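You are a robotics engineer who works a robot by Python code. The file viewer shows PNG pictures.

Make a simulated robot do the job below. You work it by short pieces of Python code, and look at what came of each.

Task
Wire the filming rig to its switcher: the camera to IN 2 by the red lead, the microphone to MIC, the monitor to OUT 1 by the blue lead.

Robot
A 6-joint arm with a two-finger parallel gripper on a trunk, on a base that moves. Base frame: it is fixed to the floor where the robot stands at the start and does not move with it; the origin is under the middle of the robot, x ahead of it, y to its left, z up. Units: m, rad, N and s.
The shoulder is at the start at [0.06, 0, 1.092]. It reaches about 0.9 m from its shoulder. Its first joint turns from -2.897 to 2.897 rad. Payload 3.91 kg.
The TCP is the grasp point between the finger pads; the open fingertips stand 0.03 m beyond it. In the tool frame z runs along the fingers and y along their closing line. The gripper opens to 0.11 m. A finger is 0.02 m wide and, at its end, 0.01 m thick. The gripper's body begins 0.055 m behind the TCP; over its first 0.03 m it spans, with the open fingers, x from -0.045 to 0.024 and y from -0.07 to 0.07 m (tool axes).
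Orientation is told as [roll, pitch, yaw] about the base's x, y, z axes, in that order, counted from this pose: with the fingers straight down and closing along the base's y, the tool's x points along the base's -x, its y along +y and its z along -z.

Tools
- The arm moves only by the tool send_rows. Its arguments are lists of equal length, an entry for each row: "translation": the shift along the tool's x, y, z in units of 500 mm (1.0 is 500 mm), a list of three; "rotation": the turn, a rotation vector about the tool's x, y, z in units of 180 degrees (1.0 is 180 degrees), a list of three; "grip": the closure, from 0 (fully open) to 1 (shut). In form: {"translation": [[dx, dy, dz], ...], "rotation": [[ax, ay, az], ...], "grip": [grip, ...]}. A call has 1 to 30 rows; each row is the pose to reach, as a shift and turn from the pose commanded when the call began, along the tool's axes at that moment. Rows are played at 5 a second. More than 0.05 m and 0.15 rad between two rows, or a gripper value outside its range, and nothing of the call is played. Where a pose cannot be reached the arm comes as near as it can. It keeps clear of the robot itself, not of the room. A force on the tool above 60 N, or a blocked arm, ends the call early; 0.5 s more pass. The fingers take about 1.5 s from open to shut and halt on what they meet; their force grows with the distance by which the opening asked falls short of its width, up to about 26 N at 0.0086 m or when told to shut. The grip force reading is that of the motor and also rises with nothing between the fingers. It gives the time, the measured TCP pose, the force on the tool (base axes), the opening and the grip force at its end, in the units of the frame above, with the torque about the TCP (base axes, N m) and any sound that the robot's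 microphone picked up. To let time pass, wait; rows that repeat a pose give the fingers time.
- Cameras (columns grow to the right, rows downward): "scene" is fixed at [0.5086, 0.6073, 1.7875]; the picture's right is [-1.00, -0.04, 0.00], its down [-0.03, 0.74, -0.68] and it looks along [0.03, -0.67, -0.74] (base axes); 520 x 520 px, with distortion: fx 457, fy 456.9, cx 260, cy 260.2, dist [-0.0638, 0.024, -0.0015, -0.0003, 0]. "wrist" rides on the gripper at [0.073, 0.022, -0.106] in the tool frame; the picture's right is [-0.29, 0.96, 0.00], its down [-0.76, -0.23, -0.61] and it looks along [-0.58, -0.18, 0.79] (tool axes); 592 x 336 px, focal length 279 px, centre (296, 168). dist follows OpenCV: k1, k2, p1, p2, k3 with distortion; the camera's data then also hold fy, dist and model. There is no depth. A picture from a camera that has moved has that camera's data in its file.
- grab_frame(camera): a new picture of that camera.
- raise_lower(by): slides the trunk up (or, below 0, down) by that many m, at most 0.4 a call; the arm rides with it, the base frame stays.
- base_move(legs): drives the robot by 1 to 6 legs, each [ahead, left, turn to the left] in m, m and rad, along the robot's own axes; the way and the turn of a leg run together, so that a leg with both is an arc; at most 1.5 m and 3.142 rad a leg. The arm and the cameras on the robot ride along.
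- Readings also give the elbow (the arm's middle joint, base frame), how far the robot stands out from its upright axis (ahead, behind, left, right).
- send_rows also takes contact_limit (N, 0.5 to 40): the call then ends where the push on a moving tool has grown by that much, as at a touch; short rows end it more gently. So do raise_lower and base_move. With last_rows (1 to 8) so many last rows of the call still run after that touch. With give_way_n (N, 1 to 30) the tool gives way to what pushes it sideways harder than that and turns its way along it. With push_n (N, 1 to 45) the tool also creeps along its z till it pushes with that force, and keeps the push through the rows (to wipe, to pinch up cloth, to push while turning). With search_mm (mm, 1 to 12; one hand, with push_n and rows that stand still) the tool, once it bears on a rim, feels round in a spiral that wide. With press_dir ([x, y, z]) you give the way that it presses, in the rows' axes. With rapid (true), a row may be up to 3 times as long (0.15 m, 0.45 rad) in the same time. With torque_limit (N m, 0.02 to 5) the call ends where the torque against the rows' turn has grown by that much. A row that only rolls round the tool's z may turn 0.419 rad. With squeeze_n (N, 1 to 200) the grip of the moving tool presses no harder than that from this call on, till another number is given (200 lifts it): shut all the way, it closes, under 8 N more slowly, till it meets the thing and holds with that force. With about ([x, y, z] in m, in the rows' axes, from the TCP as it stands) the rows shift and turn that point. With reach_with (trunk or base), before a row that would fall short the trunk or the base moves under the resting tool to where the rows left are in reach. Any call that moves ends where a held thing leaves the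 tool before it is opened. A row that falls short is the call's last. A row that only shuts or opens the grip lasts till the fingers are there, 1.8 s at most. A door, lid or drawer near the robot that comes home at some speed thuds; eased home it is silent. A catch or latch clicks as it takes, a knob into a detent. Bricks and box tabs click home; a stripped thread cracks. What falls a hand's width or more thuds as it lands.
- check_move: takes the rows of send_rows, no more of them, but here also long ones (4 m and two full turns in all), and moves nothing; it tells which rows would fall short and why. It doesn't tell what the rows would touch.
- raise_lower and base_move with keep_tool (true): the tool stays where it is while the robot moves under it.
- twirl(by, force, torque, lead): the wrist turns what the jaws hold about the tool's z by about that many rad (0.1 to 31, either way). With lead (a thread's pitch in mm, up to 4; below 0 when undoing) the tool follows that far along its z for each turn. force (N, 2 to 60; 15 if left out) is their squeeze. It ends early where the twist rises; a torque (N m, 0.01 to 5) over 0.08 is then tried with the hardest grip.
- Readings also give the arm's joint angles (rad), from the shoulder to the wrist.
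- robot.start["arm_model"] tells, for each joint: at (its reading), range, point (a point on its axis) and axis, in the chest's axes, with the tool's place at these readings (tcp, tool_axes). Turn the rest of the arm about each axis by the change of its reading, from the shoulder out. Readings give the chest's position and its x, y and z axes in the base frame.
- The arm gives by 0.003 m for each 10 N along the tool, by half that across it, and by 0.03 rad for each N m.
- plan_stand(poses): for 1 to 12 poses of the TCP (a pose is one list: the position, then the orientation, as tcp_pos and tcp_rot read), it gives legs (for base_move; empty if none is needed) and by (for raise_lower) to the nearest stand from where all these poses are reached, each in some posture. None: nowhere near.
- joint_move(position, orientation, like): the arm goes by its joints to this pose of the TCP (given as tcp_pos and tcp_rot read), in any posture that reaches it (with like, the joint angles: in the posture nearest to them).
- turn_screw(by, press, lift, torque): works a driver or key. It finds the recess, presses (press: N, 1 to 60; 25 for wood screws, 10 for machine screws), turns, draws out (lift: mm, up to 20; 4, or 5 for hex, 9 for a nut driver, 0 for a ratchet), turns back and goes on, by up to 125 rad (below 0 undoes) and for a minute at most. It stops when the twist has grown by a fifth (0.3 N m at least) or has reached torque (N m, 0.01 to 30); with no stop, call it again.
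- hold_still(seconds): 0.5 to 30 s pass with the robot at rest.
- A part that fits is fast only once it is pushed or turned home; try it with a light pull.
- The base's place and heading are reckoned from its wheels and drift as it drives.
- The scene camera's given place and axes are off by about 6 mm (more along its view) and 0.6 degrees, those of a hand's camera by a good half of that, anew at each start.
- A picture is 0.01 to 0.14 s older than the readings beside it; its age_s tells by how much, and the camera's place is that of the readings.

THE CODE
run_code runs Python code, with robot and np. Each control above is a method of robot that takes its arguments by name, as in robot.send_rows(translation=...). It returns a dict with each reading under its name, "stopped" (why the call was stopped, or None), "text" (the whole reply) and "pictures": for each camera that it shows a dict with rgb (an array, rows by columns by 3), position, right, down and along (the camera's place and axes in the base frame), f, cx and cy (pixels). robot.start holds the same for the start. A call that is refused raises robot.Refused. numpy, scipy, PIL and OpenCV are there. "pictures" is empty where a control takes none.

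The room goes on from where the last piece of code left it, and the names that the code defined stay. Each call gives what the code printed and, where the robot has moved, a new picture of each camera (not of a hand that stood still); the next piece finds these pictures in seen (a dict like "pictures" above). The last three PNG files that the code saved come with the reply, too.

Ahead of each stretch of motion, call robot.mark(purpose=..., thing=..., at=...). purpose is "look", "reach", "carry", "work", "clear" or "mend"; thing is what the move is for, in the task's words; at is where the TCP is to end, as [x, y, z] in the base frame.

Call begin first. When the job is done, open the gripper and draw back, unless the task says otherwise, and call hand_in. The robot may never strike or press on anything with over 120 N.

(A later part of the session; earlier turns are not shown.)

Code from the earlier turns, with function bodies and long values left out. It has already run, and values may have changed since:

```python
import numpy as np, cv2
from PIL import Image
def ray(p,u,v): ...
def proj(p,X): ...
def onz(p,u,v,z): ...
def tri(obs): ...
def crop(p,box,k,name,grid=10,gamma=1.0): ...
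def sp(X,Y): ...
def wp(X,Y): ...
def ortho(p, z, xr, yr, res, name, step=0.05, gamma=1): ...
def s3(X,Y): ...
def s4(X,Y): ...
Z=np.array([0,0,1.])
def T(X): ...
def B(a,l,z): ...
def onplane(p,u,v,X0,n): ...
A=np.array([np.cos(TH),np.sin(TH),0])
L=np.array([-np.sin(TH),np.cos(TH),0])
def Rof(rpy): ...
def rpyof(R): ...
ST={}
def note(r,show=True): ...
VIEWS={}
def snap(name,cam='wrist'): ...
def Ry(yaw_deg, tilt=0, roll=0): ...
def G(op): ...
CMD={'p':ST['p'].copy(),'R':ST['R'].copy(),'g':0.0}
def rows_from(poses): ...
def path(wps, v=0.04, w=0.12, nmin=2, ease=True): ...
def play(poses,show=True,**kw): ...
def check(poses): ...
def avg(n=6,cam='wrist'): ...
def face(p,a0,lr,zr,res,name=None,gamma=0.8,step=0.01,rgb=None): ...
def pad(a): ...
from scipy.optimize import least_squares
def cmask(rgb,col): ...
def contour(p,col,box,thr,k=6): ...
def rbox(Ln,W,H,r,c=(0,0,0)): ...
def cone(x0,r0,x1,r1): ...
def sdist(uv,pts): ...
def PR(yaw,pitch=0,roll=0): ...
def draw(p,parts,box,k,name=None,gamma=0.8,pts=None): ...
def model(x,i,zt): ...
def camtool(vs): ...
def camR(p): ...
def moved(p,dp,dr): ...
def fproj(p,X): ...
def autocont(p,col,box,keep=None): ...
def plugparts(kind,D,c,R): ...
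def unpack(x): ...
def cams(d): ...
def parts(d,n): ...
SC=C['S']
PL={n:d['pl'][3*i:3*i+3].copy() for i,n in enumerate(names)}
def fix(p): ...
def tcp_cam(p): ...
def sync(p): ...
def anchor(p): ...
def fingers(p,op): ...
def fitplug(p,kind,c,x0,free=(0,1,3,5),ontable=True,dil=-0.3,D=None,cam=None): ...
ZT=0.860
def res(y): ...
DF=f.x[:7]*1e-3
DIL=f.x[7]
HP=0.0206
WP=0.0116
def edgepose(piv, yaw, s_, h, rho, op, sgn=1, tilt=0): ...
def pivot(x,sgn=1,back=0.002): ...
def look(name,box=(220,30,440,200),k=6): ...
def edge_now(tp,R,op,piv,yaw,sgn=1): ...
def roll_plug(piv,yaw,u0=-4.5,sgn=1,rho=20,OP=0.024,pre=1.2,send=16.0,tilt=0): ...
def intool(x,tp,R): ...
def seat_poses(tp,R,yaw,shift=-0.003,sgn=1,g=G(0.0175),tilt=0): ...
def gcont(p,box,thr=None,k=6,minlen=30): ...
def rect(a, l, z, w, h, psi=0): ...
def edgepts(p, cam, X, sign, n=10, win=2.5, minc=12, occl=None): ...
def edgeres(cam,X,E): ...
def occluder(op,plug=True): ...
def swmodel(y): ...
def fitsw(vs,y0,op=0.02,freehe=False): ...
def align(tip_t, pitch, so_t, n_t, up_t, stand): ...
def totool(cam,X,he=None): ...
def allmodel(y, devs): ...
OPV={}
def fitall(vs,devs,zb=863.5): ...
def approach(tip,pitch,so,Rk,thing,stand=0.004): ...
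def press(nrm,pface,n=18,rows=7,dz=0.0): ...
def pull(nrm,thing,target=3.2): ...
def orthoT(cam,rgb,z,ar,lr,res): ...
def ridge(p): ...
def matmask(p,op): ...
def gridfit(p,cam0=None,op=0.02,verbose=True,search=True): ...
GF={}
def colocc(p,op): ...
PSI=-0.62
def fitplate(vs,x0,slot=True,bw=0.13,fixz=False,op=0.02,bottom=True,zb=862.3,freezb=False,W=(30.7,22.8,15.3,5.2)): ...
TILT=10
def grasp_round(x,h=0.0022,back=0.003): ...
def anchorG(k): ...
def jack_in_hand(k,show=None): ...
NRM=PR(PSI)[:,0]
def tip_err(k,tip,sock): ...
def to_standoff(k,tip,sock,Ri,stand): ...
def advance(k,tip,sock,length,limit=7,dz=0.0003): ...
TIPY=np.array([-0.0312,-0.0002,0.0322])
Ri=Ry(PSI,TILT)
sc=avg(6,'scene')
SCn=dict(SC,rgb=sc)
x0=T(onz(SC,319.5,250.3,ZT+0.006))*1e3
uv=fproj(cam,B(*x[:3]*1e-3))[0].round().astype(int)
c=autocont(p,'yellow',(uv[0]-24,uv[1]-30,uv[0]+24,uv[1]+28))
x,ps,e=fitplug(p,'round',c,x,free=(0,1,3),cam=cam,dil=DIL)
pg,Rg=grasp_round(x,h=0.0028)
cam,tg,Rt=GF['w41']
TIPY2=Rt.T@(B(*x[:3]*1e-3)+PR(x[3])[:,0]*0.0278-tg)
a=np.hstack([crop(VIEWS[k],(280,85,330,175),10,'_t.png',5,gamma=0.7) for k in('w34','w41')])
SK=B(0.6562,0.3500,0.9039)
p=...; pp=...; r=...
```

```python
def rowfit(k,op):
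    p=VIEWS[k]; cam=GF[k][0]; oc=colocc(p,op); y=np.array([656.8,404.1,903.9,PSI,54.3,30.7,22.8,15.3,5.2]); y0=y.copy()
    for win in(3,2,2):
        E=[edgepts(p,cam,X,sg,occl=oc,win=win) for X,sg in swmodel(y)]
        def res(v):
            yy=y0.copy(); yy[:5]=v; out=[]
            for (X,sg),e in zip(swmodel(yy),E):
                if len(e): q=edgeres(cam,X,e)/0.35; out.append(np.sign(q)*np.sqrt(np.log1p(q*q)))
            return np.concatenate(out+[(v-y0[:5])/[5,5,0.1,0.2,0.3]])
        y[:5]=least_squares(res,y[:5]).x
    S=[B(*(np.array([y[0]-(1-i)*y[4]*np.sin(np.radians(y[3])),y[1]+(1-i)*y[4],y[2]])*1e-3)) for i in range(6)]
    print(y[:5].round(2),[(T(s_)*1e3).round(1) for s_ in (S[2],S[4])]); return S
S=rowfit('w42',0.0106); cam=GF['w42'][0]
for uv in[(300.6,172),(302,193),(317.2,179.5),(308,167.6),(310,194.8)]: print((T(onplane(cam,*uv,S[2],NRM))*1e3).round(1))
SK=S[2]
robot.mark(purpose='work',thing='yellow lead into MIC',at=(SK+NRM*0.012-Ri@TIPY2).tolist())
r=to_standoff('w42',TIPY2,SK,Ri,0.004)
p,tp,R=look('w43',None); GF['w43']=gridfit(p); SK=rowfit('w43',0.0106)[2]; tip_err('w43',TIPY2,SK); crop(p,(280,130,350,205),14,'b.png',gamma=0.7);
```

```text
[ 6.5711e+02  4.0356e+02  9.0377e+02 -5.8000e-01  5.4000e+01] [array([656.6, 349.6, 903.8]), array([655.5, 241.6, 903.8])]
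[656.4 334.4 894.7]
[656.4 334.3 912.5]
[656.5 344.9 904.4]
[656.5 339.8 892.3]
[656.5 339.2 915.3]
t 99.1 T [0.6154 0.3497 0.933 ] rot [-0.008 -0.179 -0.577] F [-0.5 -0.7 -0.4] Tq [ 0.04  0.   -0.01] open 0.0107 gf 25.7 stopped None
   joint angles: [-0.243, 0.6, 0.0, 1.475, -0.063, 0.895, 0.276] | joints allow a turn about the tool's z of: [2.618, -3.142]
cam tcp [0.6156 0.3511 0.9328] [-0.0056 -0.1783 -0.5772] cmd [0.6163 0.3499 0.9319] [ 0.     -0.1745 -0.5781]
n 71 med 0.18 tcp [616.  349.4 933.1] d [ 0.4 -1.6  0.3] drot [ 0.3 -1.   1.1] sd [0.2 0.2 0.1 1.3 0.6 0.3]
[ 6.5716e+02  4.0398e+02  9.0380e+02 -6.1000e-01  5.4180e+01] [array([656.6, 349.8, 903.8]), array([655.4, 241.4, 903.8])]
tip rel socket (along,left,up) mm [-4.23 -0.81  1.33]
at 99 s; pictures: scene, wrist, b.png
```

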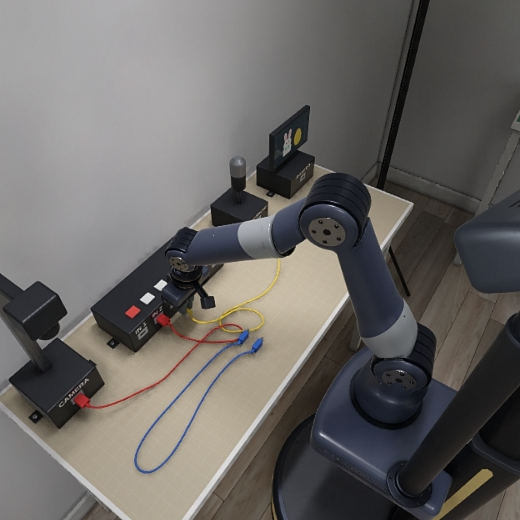

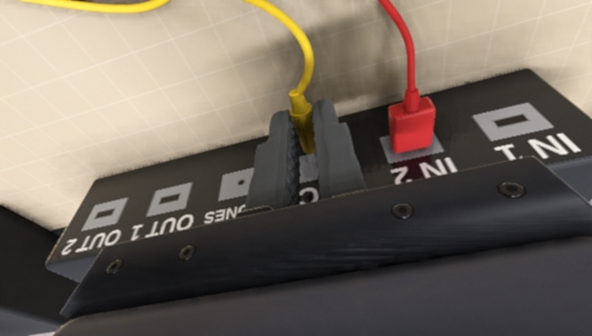

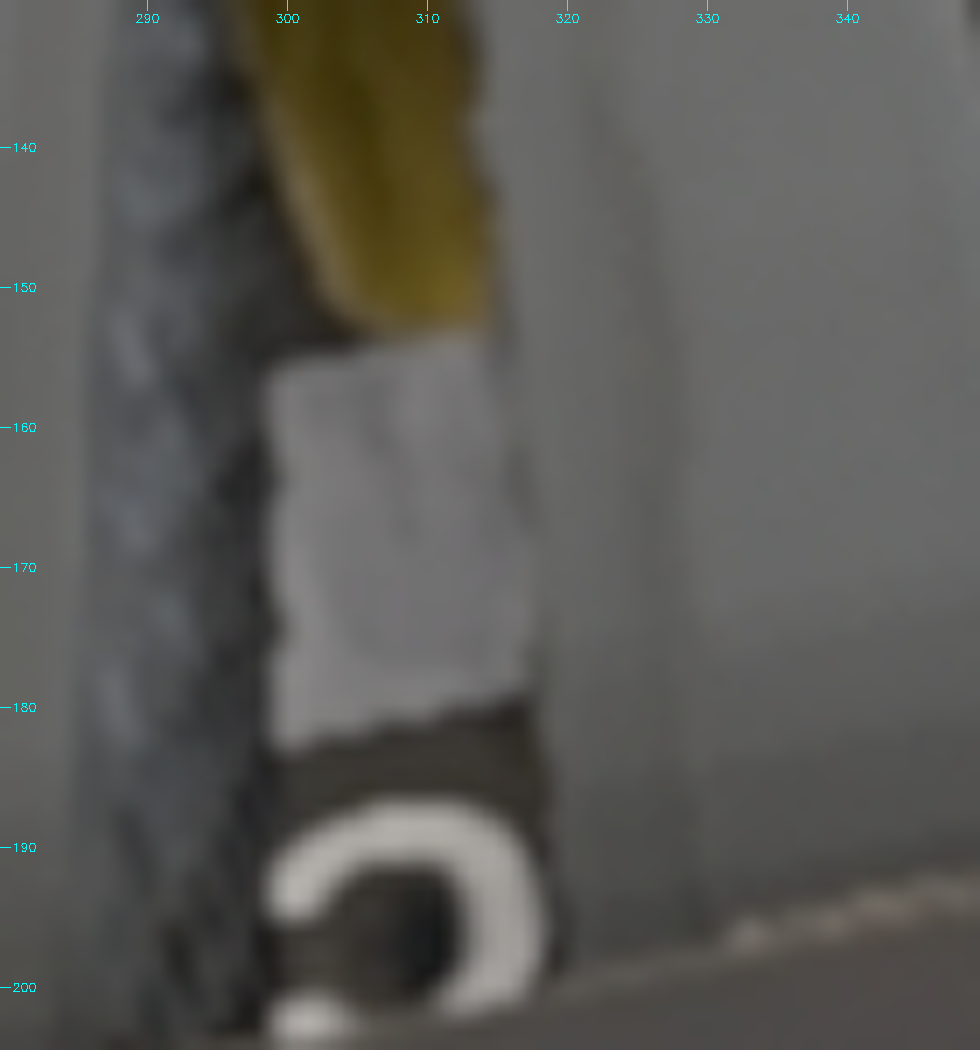

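```python
r,depth,pface=advance('w43',TIPY2,SK,0.012,dz=0.0004)
if depth>0.003: r=press(NRM,pface)
p,tp,R=look('w44',None); GF['w44']=gridfit(p); tip_err('w44',TIPY2,SK); crop(p,(265,85,350,205),10,'b.png',gamma=0.6);
```

```text
tip rel socket (along,left,up) mm [-4.23 -0.81  1.33]
t 102.2 T [0.6274 0.35   0.9325] rot [-0.001 -0.171 -0.577] F [-1.9  0.9 -0.3] Tq [0.08 0.06 0.07] open 0.0107 gf 25.4 stopped stopped in row 13: the force on the tool changed by as much as was asked; the commanded pose now lies on the row's line, as far along as the tool got
   joint angles: [-0.234, 0.628, 0.0, 1.429, -0.049, 0.916, 0.257] | joints allow a turn about the tool's z of: [2.618, -3.142] | stopped in row 13: the force on the tool changed by as much as was asked; the commanded pose now lies on the row's line, as far along as the tool got
depth 7.8
t 103.8 T [0.6326 0.3505 0.9334] rot [-0.001 -0.163 -0.575] F [-15.7   2.1   0.6] Tq [0.07 0.36 0.03] open 0.0107 gf 25.8 stopped None
   mean force: [-7.7, 7.27, -0.37] | joint angles: [-0.23, 0.648, 0.0, 1.396, -0.047, 0.939, 0.25] | joints allow a turn about the tool's z of: [2.618, -3.142] | heard: snap
depth 13.0
cam tcp [0.632  0.3523 0.9332] [-0.0013 -0.1646 -0.5741] cmd [0.6326 0.3505 0.9334] [-0.001 -0.163 -0.575]
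n 49 med 0.1 tcp [633.7 349.8 932.8] d [ 1.7 -2.4 -0.5] drot [-0.6  7.6  1. ] sd [0.2 0.3 0.1 1.7 0.8 0.4]
tip rel socket (along,left,up) mm [ 1.285e+01 -1.000e-02  2.400e-01]
at 104 s; pictures: scene, wrist, b.png
```

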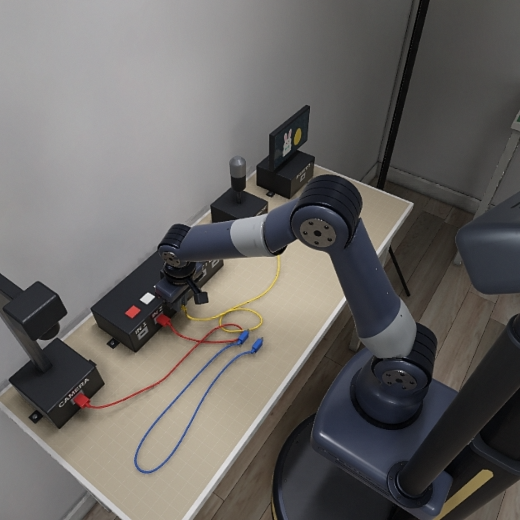

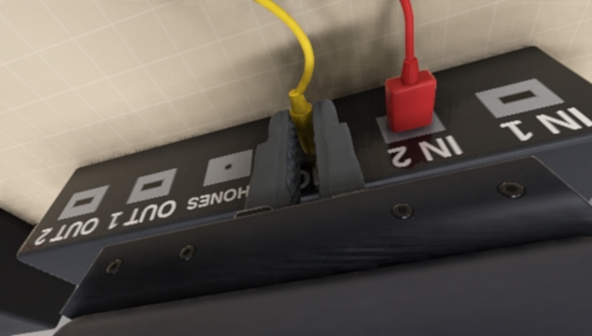

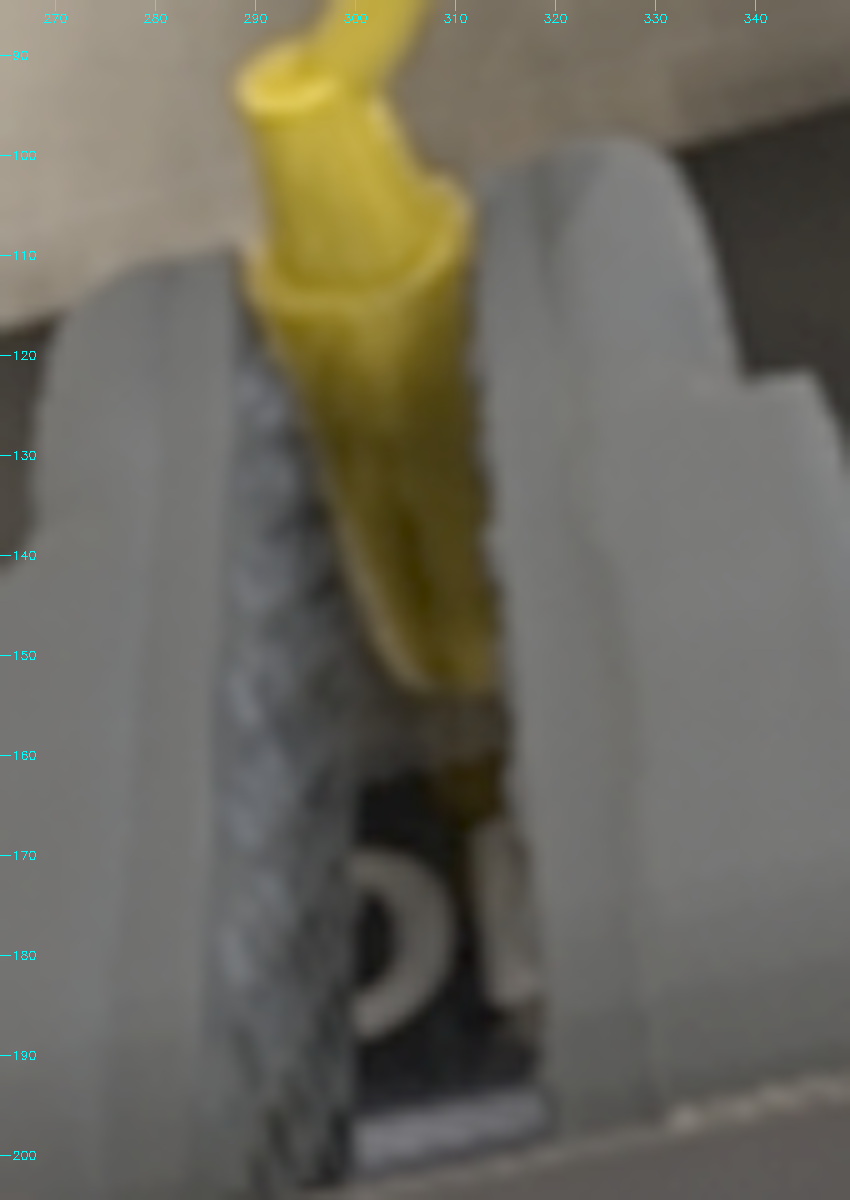

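```python
f1=pull(NRM,'yellow lead in MIC',3.0)
p,tp,R=look('w45',None); GF['w45']=gridfit(p); tip_err('w45',TIPY2,SK)
sc=avg(8,'scene'); SCn=dict(SC,rgb=sc); crop(sc,(150,270,300,400),9,'b.png',10)
o=orthoT(SC,sc,ZT+0.003,(0.33,0.68),(0.08,0.78),0.0005).copy()
for a_ in np.arange(0.35,0.68,0.05): cv2.putText(o,'%.2f'%a_,(0,int((0.68-a_)/0.0005)+4),0,0.45,(0,255,255),1)
for l_ in np.arange(0.10,0.78,0.05): cv2.putText(o,'%.2f'%l_,(int((0.78-l_)/0.0005)-16,690),0,0.45,(0,255,255),1)
Image.fromarray(o).save('a.png')
for nm,box,x0 in[('b1',(237,326,252,346),[472.6,318.6,0,-90,0,0]),('b2',(251,335,266,355),[432.8,319.2,0,-90,0,0])]:
    x,ps,e=fitplug(SCn,'flat',autocont(SCn,'blue',box),x0,free=(0,1,3),cam=SC,dil=-0.1); print(nm,x.round(1),e); PL[nm]=x
```

```text
t 104.7 T [0.6322 0.3505 0.933 ] rot [-0.001 -0.179 -0.576] F [ 3.1  2.1 -1.8] Tq [-0.    0.04  0.04] open 0.0107 gf 26.2 stopped None
   joint angles: [-0.232, 0.637, 0.0, 1.415, -0.052, 0.916, 0.257] | joints allow a turn about the tool's z of: [2.618, -3.142]
pull 3.0 moved -0.4
cam tcp [0.6318 0.3506 0.9337] [-0.0021 -0.177  -0.5736] cmd [0.626  0.3506 0.9334] [-0.001 -0.163 -0.575]
n 47 med 0.11 tcp [633.3 349.8 932.4] d [ 1.5 -0.8 -1.3] drot [ 0.5  6.7 -0.2] sd [0.2 0.3 0.1 1.8 0.8 0.5]
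tip rel socket (along,left,up) mm [12.84 -0.02  0.32]
b1 [472.5 319.  870.7 -91.6   0.    0. ] 0.14300023691191086
b2 [432.5 319.2 870.7 -89.3   0.    0. ] 0.14993273255980455
at 105 s; pictures: scene, wrist, b.png, a.png
```

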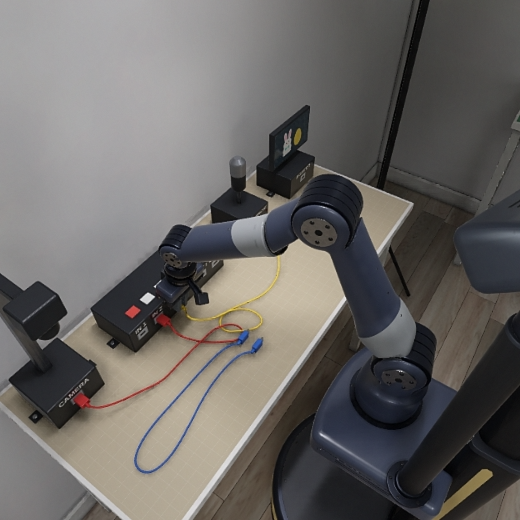

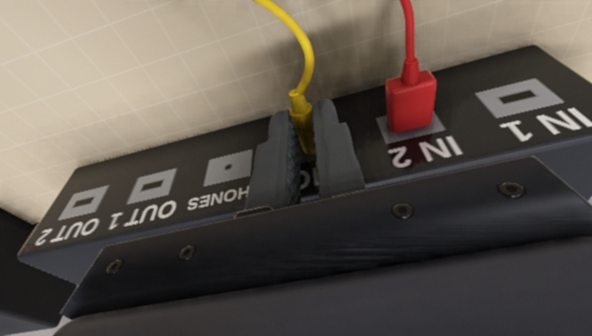

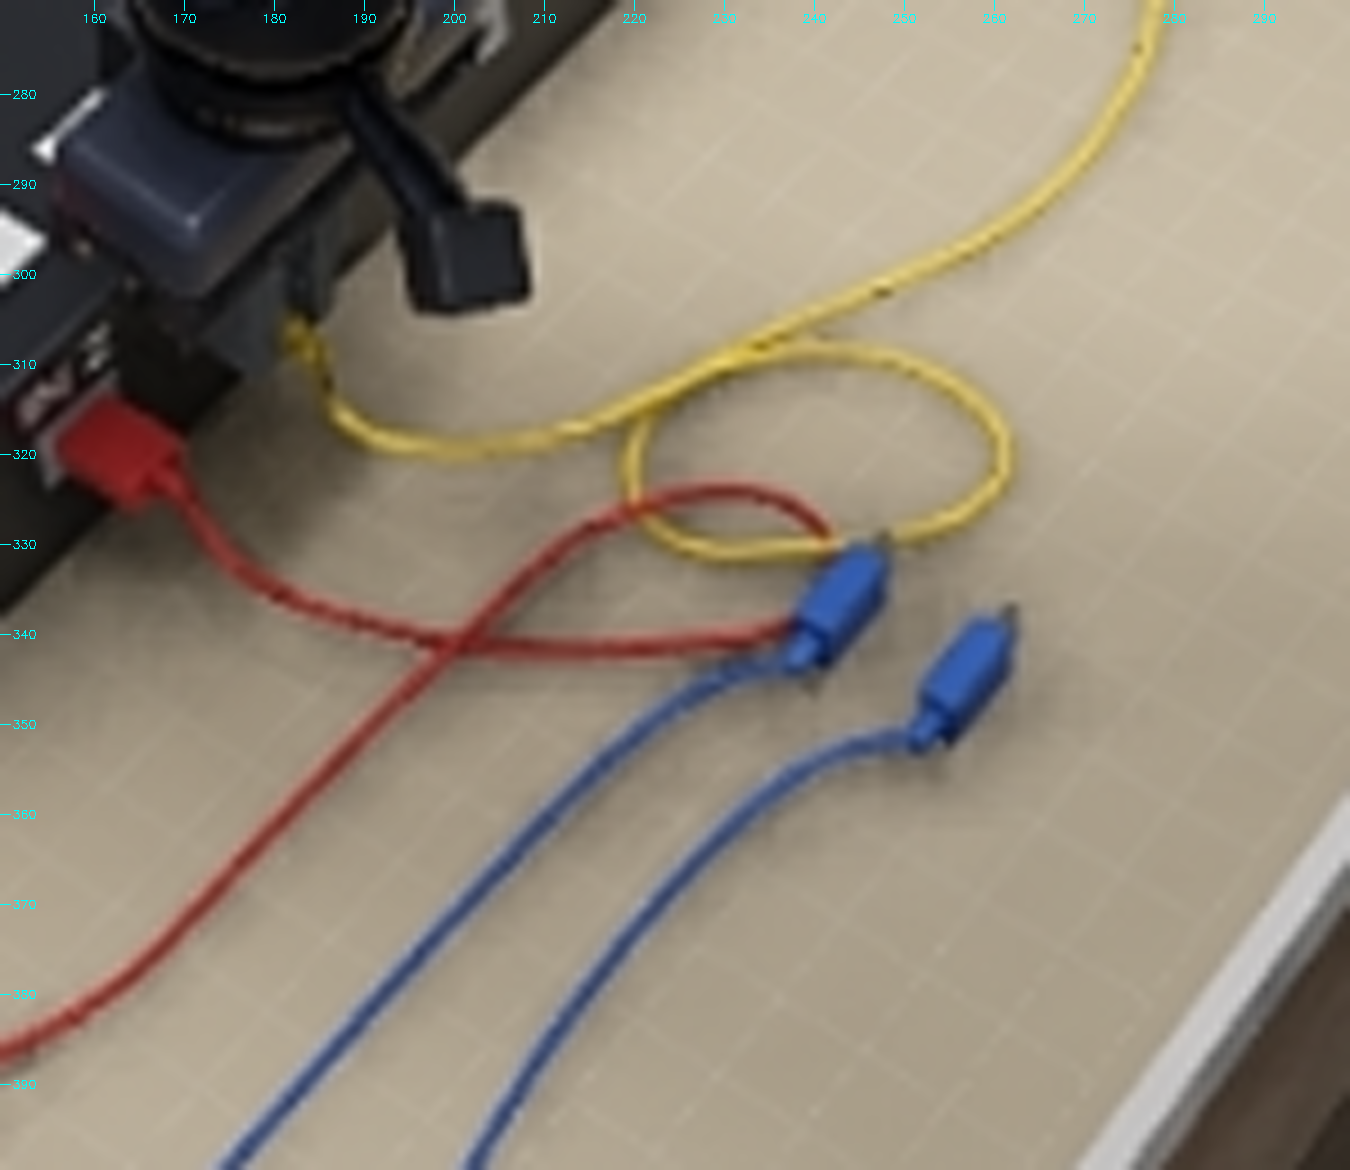

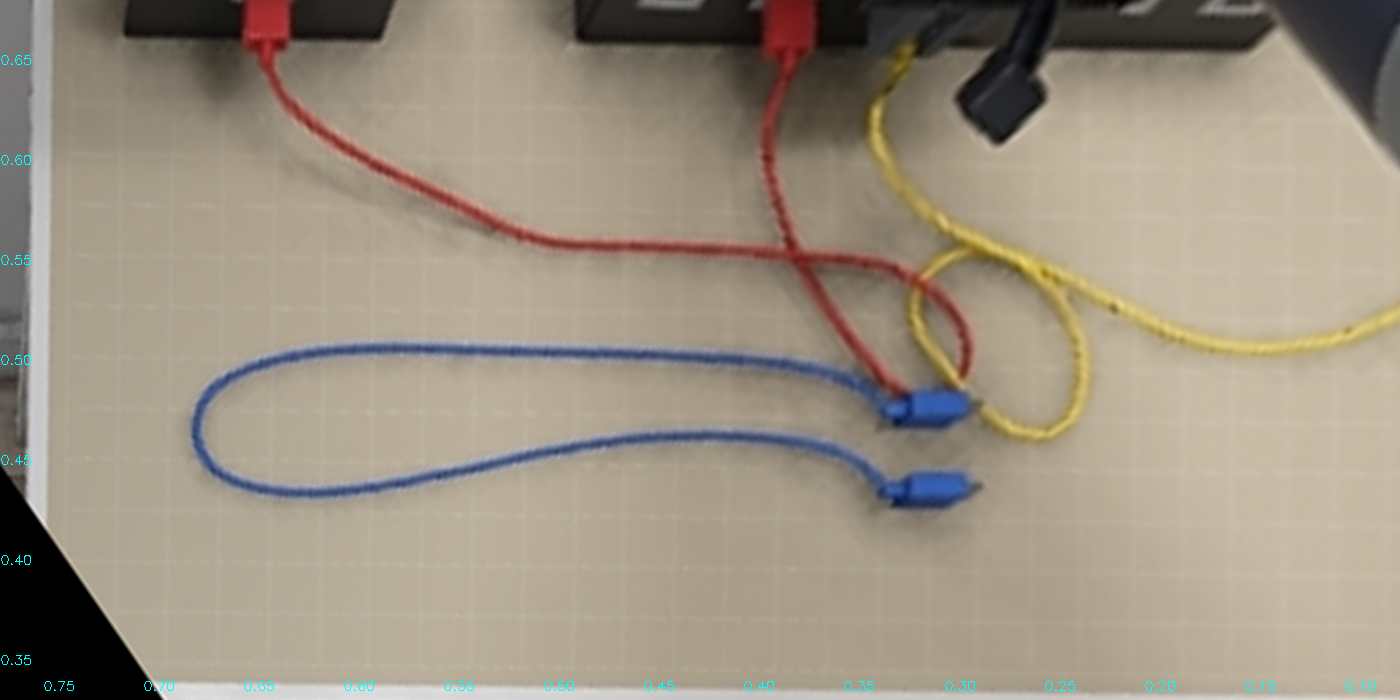

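```python
robot.mark(purpose='clear',thing='yellow lead in MIC',at=(ST['p']+Z*0.035-NRM*0.02).tolist())
r=play([(CMD['p']+NRM*0.001,CMD['R'],G(0.028))])
p,tp,R=look('w46',None); GF['w46']=gridfit(p); anchorG('w46')
x=np.array([473,319,870,-90.5,0,0.]); piv=pivot(x,-1,back=0.003)
ph,Rh,_=edgepose(piv,x[3],-5,48,20,0.024,-1)
pp=path([(CMD['p']+Z*0.028-NRM*0.012,CMD['R'],G(0.028)),(B(0.555,0.335,0.968),Ry(-35,6,-7),G(0.024)),(ph,Rh,G(0.024))],v=0.03,w=0.125)
print(len(pp),T(ph)); check(pp+[edgepose(piv,x[3],16,12,20,0.024,-1)])
robot.mark(purpose='reach',thing='blue lead',at=(ph-Z*0.027).tolist())
r=play(pp)
p,tp,R=look('w47',(180,20,420,200),5); GF['w47']=gridfit(p)
```

```text
t 105.4 T [0.6327 0.3489 0.9336] rot [-0.003 -0.179 -0.576] F [ 0.8  0.8 -0.1] Tq [ 0.    0.   -0.02] open 0.0278 gf 0.1 stopped None
   joint angles: [-0.23, 0.637, 0.0, 1.414, -0.054, 0.918, 0.255] | joints allow a turn about the tool's z of: [2.618, -3.142]
cam tcp [0.6316 0.3489 0.9342] [-0.0031 -0.1788 -0.5732] cmd [0.627  0.3506 0.9334] [-0.001 -0.163 -0.575]
n 48 med 0.1 tcp [633.8 348.6 933. ] d [ 2.2 -0.3 -1.3] drot [ 0.9  5.9 -0.3] sd [0.2 0.3 0.1 1.9 0.9 0.5]
16 [0.49423213 0.32181482 0.93191553]
every row is in reach
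t 109.0 T [0.4942 0.3244 0.9333] rot [-0.343 -0.004 -2.153] F [-0.4  0.3  0.3] Tq [-0.02 -0.01  0.  ] open 0.0243 gf 0.1 stopped None
   joint angles: [-0.188, 0.567, 0.0, 1.566, 0.063, 1.347, 1.735] | joints allow a turn about the tool's z of: [1.222, -4.712]
cam tcp [0.4939 0.3229 0.9316] [-3.4380e-01 -1.8000e-03 -2.1496e+00] cmd [0.4942 0.3218 0.9319] [-0.3491  0.     -2.1468]
n 47 med 0.14 tcp [494.  324.  932.5] d [0.1 1.1 0.9] drot [-3.  -4.3  2.4] sd [0.3 0.2 0.1 1.1 1.  0.4]
at 109 s; pictures: scene, wrist, a.png
```

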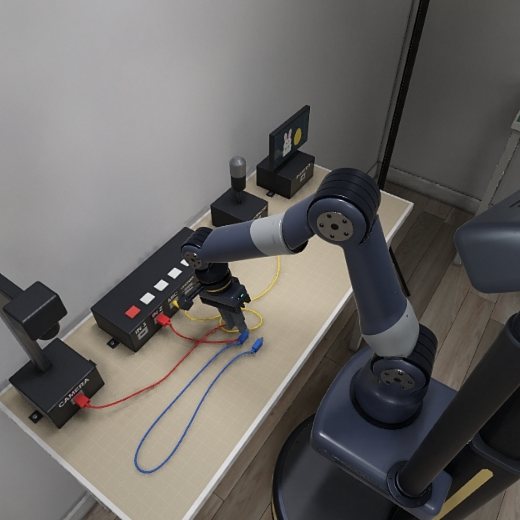

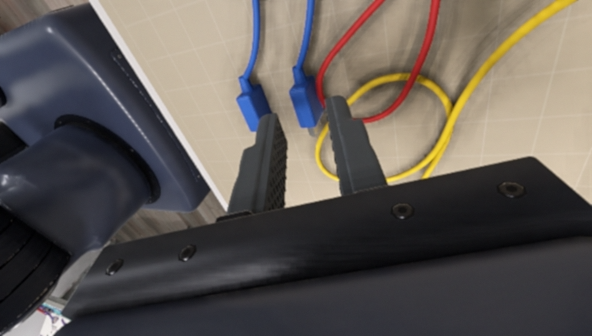

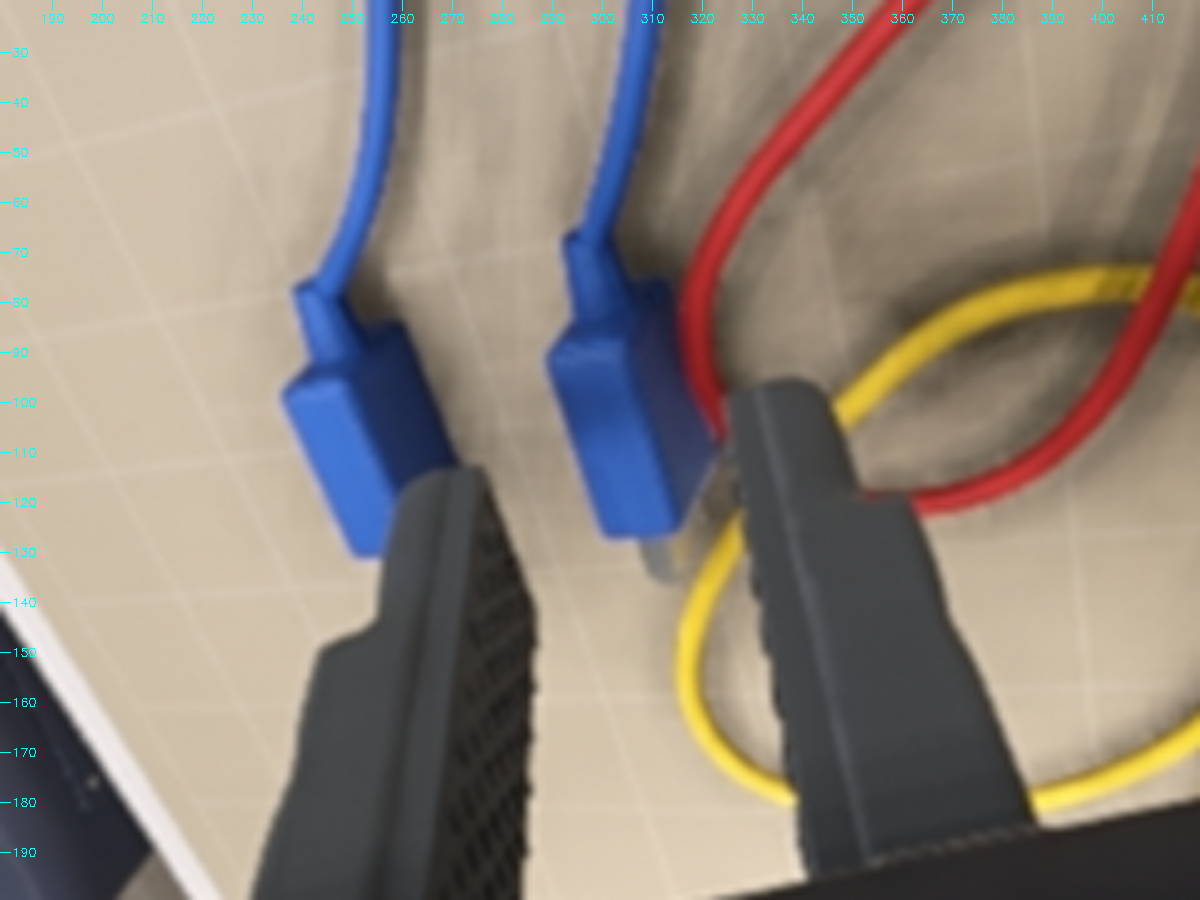

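```python
import inspect
names=['Ry','G','PR','path','play','check','note','look','anchor','anchorG','avg','crop','draw','face','orthoT','onz','onplane','fproj','fix','tcp_cam','intool','fingers','tip_err']
names=['autocont','fitplug','plugparts','pivot','edgepose','edge_now','roll_plug','seat_poses','gridfit','rowfit','fitplate','to_standoff','advance','press','pull','occluder','snap','cmask','colocc','sync']
names=['autocont','fitplug','plugparts','pivot','edgepose','edge_now','roll_plug','seat_poses']
Image.fromarray(cv2.resize(VIEWS['w47']['rgb'],None,fx=2,fy=2,interpolation=cv2.INTER_CUBIC)).save('w.png')
Image.fromarray(cv2.resize(avg(6,'scene'),None,fx=2,fy=2,interpolation=cv2.INTER_CUBIC)).save('s.png')
```

```text
at 109 s; pictures: w.png, s.png
```

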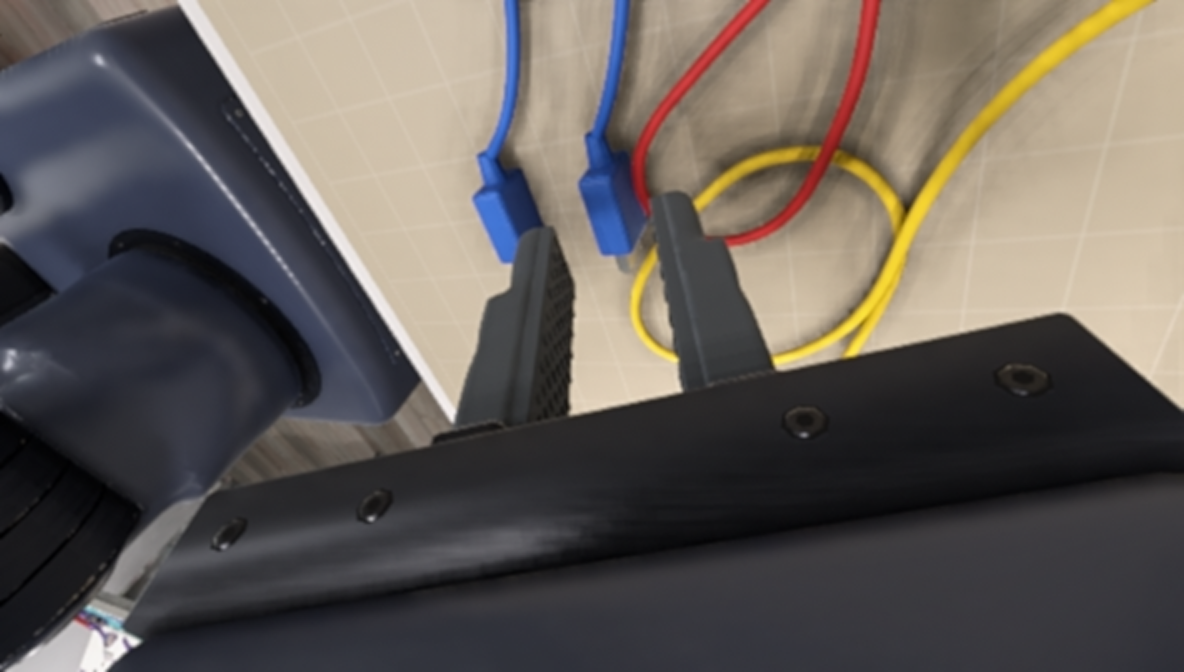

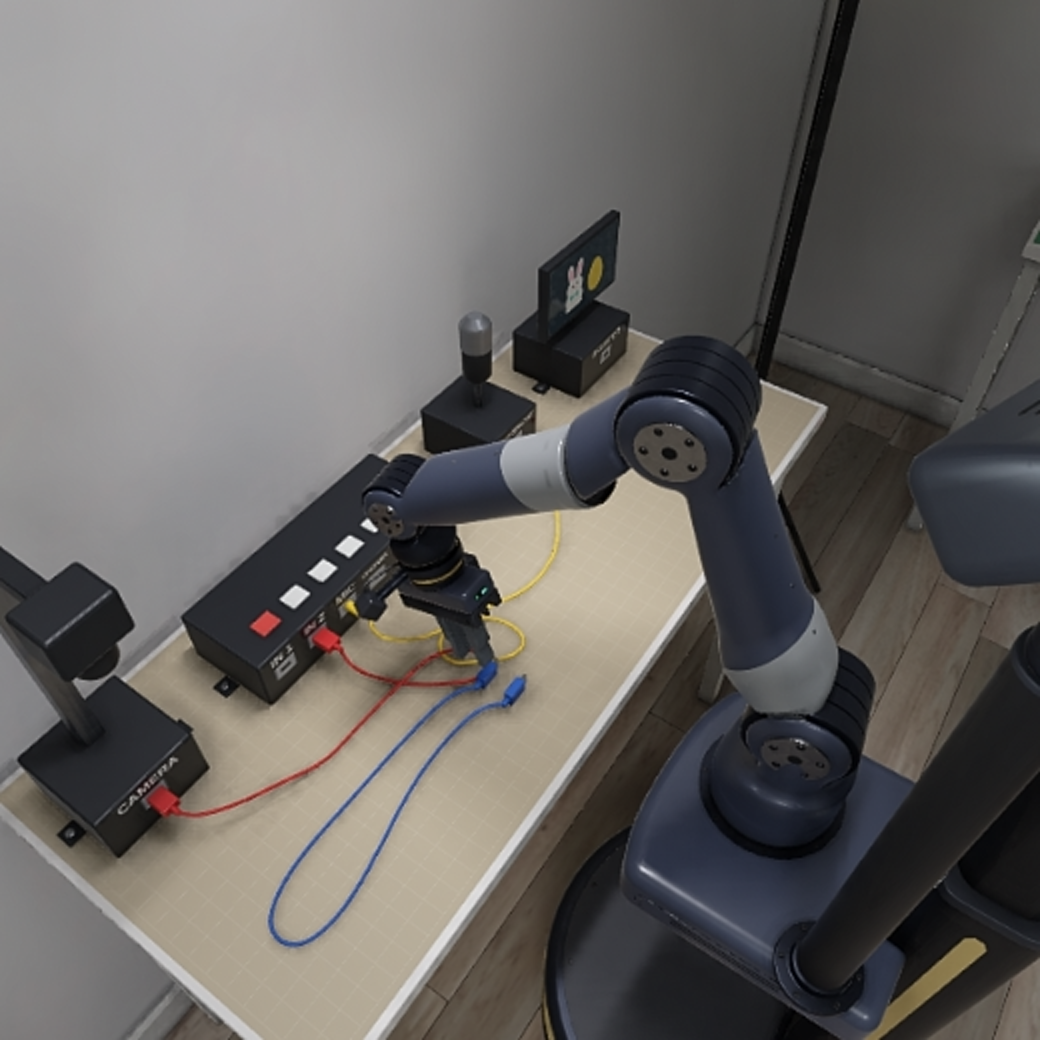

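```python
p=VIEWS['w47']; cam=GF['w47'][0]
print(WP,HP,DF)
c=autocont(p,'blue',(286,68,330,132))
x1,ps1,e=fitplug(p,'flat',c,[473,319,870,-90.5,0,90],free=(0,1,3),cam=cam,dil=DIL); print(x1.round(1),e)
x1b,ps1b,e=fitplug(p,'flat',c,x1,free=(0,1,3,5),cam=cam,dil=DIL); print(x1b.round(1),e)
draw(dict(cam,rgb=p['rgb']),ps1,np.array((225,45,350,150)),9,'a.png',pts=c)
print(T(CMD['p']),T(GF['w47'][1]),T(ST['p']))
piv=pivot(x1,-1,back=0.0025); print(T(piv), edge_now(GF['w47'][1],GF['w47'][2],0.024,piv,x1[3],-1))
```

```text
0.0116 0.0206 [0.02827284 0.01193305 0.02148603 0.00284609 0.0093252  0.00440757
 0.00301642]
[ 468.1  314.2  866.  -114.5    0.    90. ] 1.688612836426611
[473.7 317.6 869.4 -87.2   0.   60.7] 1.2192541310508571
[0.49423213 0.32181482 0.93191553] [0.49401292 0.32402604 0.93251934] [0.49417656 0.32442927 0.9333    ]
[0.46382428 0.31892657 0.86      ] [-5.50313482 48.39268183  8.20823225]
at 109 s; pictures: _t.png, a.png
```

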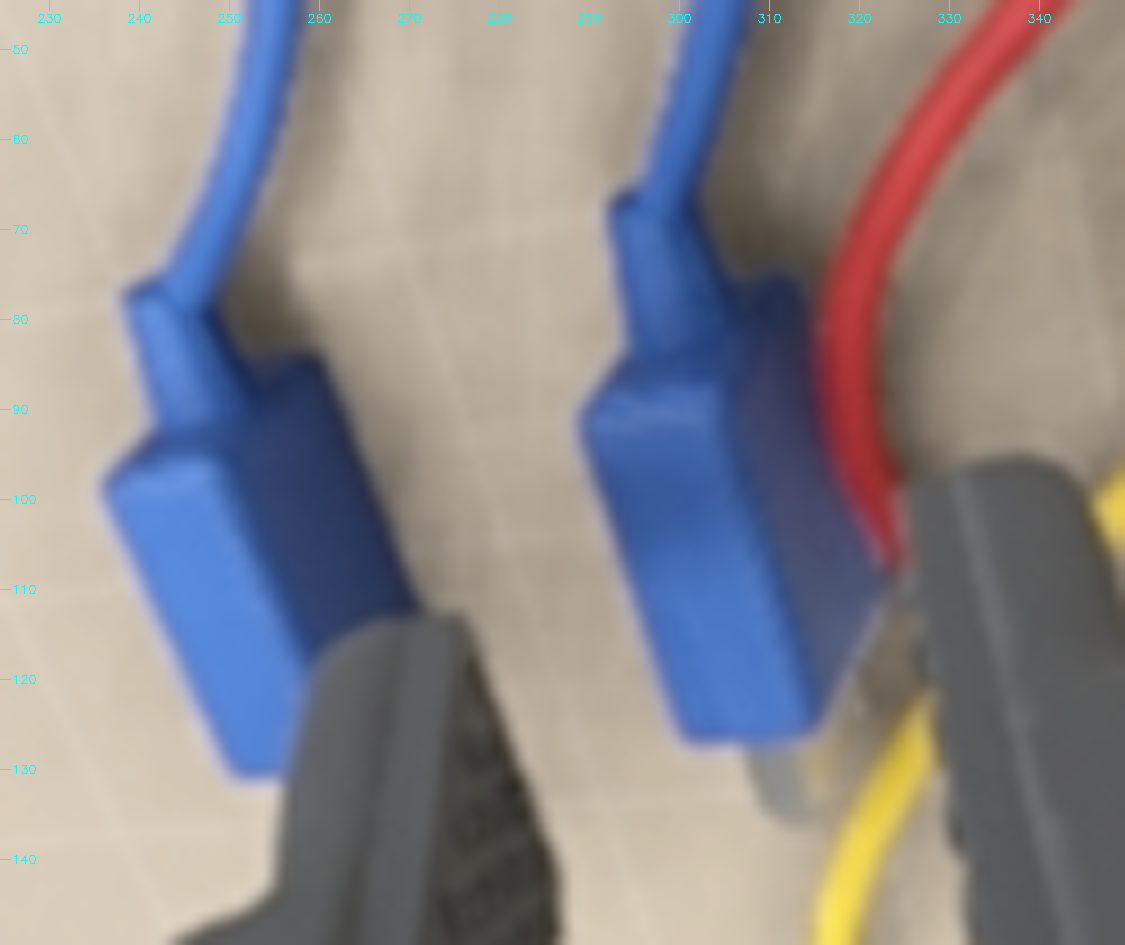

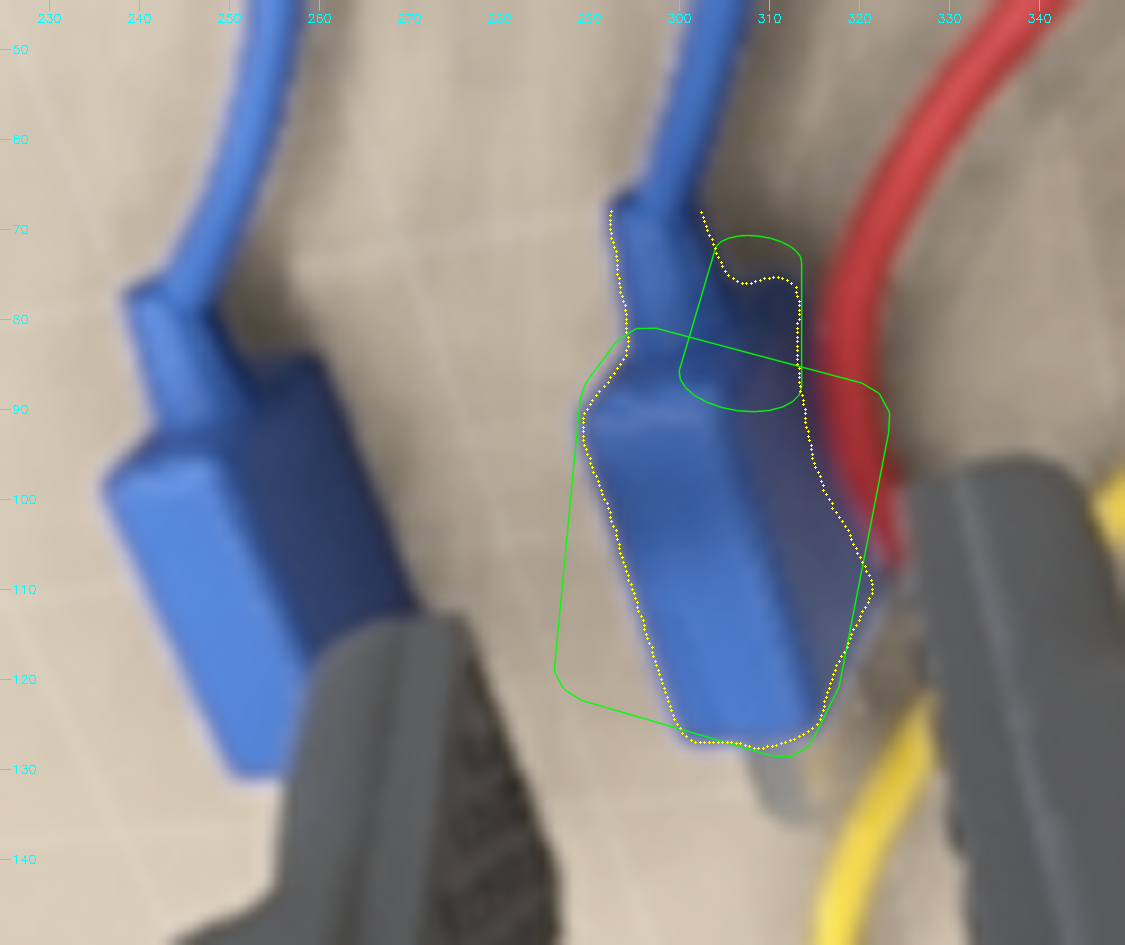

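```python
cc=c[~((c[:,0]>312)&(c[:,1]>80)&(c[:,1]<112))]
x1,ps1,e=fitplug(p,'flat',cc,[473,319,870,-90.5,0,0],free=(0,1,3),cam=cam,dil=DIL); print(x1.round(1),e)
x1b,ps1b,e=fitplug(p,'flat',cc,x1,free=(0,1,3,5),cam=cam,dil=DIL); print(x1b.round(1),e)
c2=autocont(p,'blue',(232,78,275,135)); c2=c2[~((c2[:,0]>254)&(c2[:,1]>109))]
x2,ps2,e=fitplug(p,'flat',c2,[432.6,319,870,-89.5,0,0],free=(0,1,3),cam=cam,dil=DIL); print(x2.round(1),e)
draw(dict(cam,rgb=p['rgb']),ps1+ps2,np.array((225,45,350,150)),9,'a.png',pts=np.r_[cc,c2])
piv=pivot(x1,-1,back=0.0025); print(T(piv), edge_now(GF['w47'][1],GF['w47'][2],0.024,piv,x1[3],-1))
for q in roll_plug(piv,x1[3],sgn=-1):
    op=0.11*(1-q[2])
    far=q[0]+q[1]@np.array([0,-(op/2+0.0005),0.030]); faro=q[0]+q[1]@np.array([0,-(op/2+0.0105),0.030]); near=q[0]+q[1]@np.array([0,(op/2+0.0005),0.030])
    print((T(q[0])*1e3).round(1),(T(far)*1e3).round(1),(T(faro)*1e3).round(1),(T(near)*1e3).round(1))
import os; os.remove('_t.png')
```

```text
[473.1 319.  870.7 -91.    0.    0. ] 0.20145634561620496
[472.7 319.2 870.9 -92.1   0.   -3.9] 0.23886007897794725
[433.3 318.9 870.7 -90.9   0.    0. ] 0.20003741252345775
[0.46731438 0.32157139 0.86      ] [-4.87806824 48.39268183  2.62516246]
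[493.8 321.1 903.3] [471.8 321.5 879.4] [462.4 321.7 882.8] [495.3 321.1 870.8]
[493.8 321.1 903.3] [471.8 321.5 879.4] [462.4 321.7 882.8] [495.3 321.1 870.8]
[491.  321.2 903.7] [469.  321.5 879.8] [459.6 321.7 883.2] [492.4 321.1 871.3]
[488.1 321.2 903.8] [466.1 321.6 879.8] [456.7 321.8 883.3] [489.6 321.2 871.3]
[485.2 321.3 903.4] [463.2 321.6 879.5] [453.8 321.8 882.9] [486.7 321.2 870.9]
[482.4 321.3 902.6] [460.4 321.7 878.7] [451.  321.9 882.1] [483.9 321.3 870.1]
[479.8 321.4 901.4] [457.8 321.7 877.5] [448.4 321.9 880.9] [481.3 321.3 868.9]
[477.4 321.4 899.8] [455.4 321.8 875.9] [446.  321.9 879.3] [478.9 321.4 867.4]
[475.2 321.4 897.9] [453.2 321.8 874. ] [443.8 322.  877.4] [476.7 321.4 865.5]
[473.3 321.5 895.7] [451.3 321.9 871.8] [441.9 322.  875.2] [474.8 321.4 863.3]
[472.4 321.5 896.1] [453.4 321.8 871. ] [444.  322.  874.5] [470.8 321.5 864.7]
at 109 s; pictures: a.png
```

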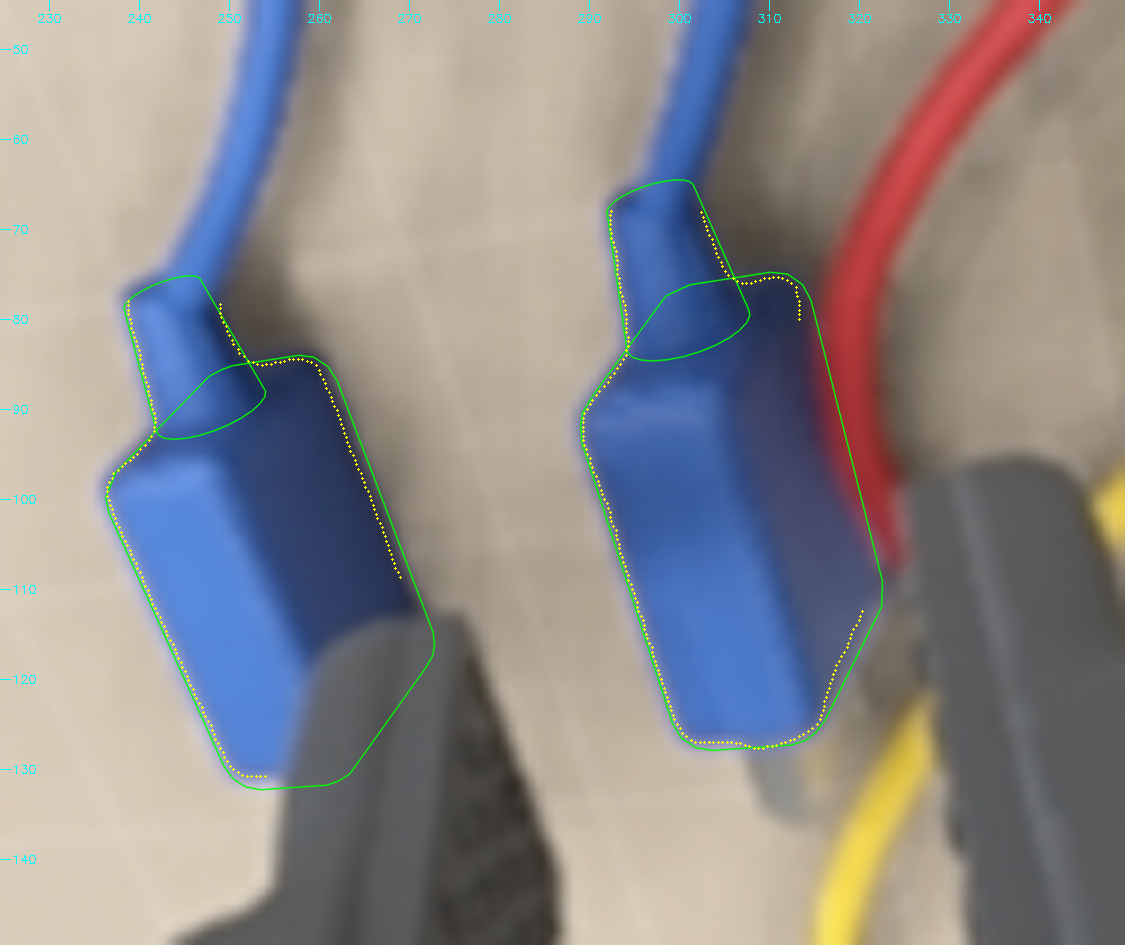

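```python
for u,v in ((345,45),(330,58),(321,72),(318.5,85),(320,98),(322,104),(365,120),(385,115)):
    print((u,v),(T(onz(cam,u,v,ZT+0.0023))*1e3).round(1))
def gridimg(cam,rgb,z,ar,lr,res):
    a=orthoT(cam,rgb,z,ar,lr,res).copy()
    for l in np.arange(np.ceil(lr[0]/0.02)*0.02,lr[1],0.02):
        cx=int(round((lr[1]-l)/res)); cv2.line(a,(cx,0),(cx,10),(0,0,0),1); cv2.putText(a,'%d'%round(l*1000),(cx-12,22),0,0.4,(0,0,0),1)
    for aa in np.arange(np.ceil(ar[0]/0.02)*0.02,ar[1],0.02):
        r=int(round((ar[1]-aa)/res)); cv2.line(a,(0,r),(10,r),(0,0,0),1); cv2.putText(a,'%d'%round(aa*1000),(12,r+4),0,0.4,(0,0,0),1)
    return a
sc=dict(SC,rgb=avg(6,'scene'))
Image.fromarray(gridimg(sc,sc['rgb'],ZT+0.002,(0.32,0.70),(0.0,0.80),0.0006)).save('a.png')
Image.fromarray(gridimg(cam,p['rgb'],ZT+0.002,(0.38,0.62),(0.2,0.44),0.0003)).save('b.png')
Image.fromarray(gridimg(GF['w46'][0] if 'w46' in GF else fix(VIEWS['w46']),VIEWS['w46']['rgb'],ZT+0.002,(0.36,0.68),(0.1,0.5),0.0004)).save('c.png')
```

```text
(345, 45) [502.2 346.4 862.3]
(330, 58) [492.  340.8 862.3]
(321, 72) [484.3 333.5 862.3]
(318.5, 85) [480.5 325.4 862.3]
(320, 98) [479.2 316.3 862.3]
(322, 104) [479.4 311.8 862.3]
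(365, 120) [505.9 296.4 862.3]
(385, 115) [519.  298.7 862.3]
at 109 s; pictures: a.png, b.png, c.png
```

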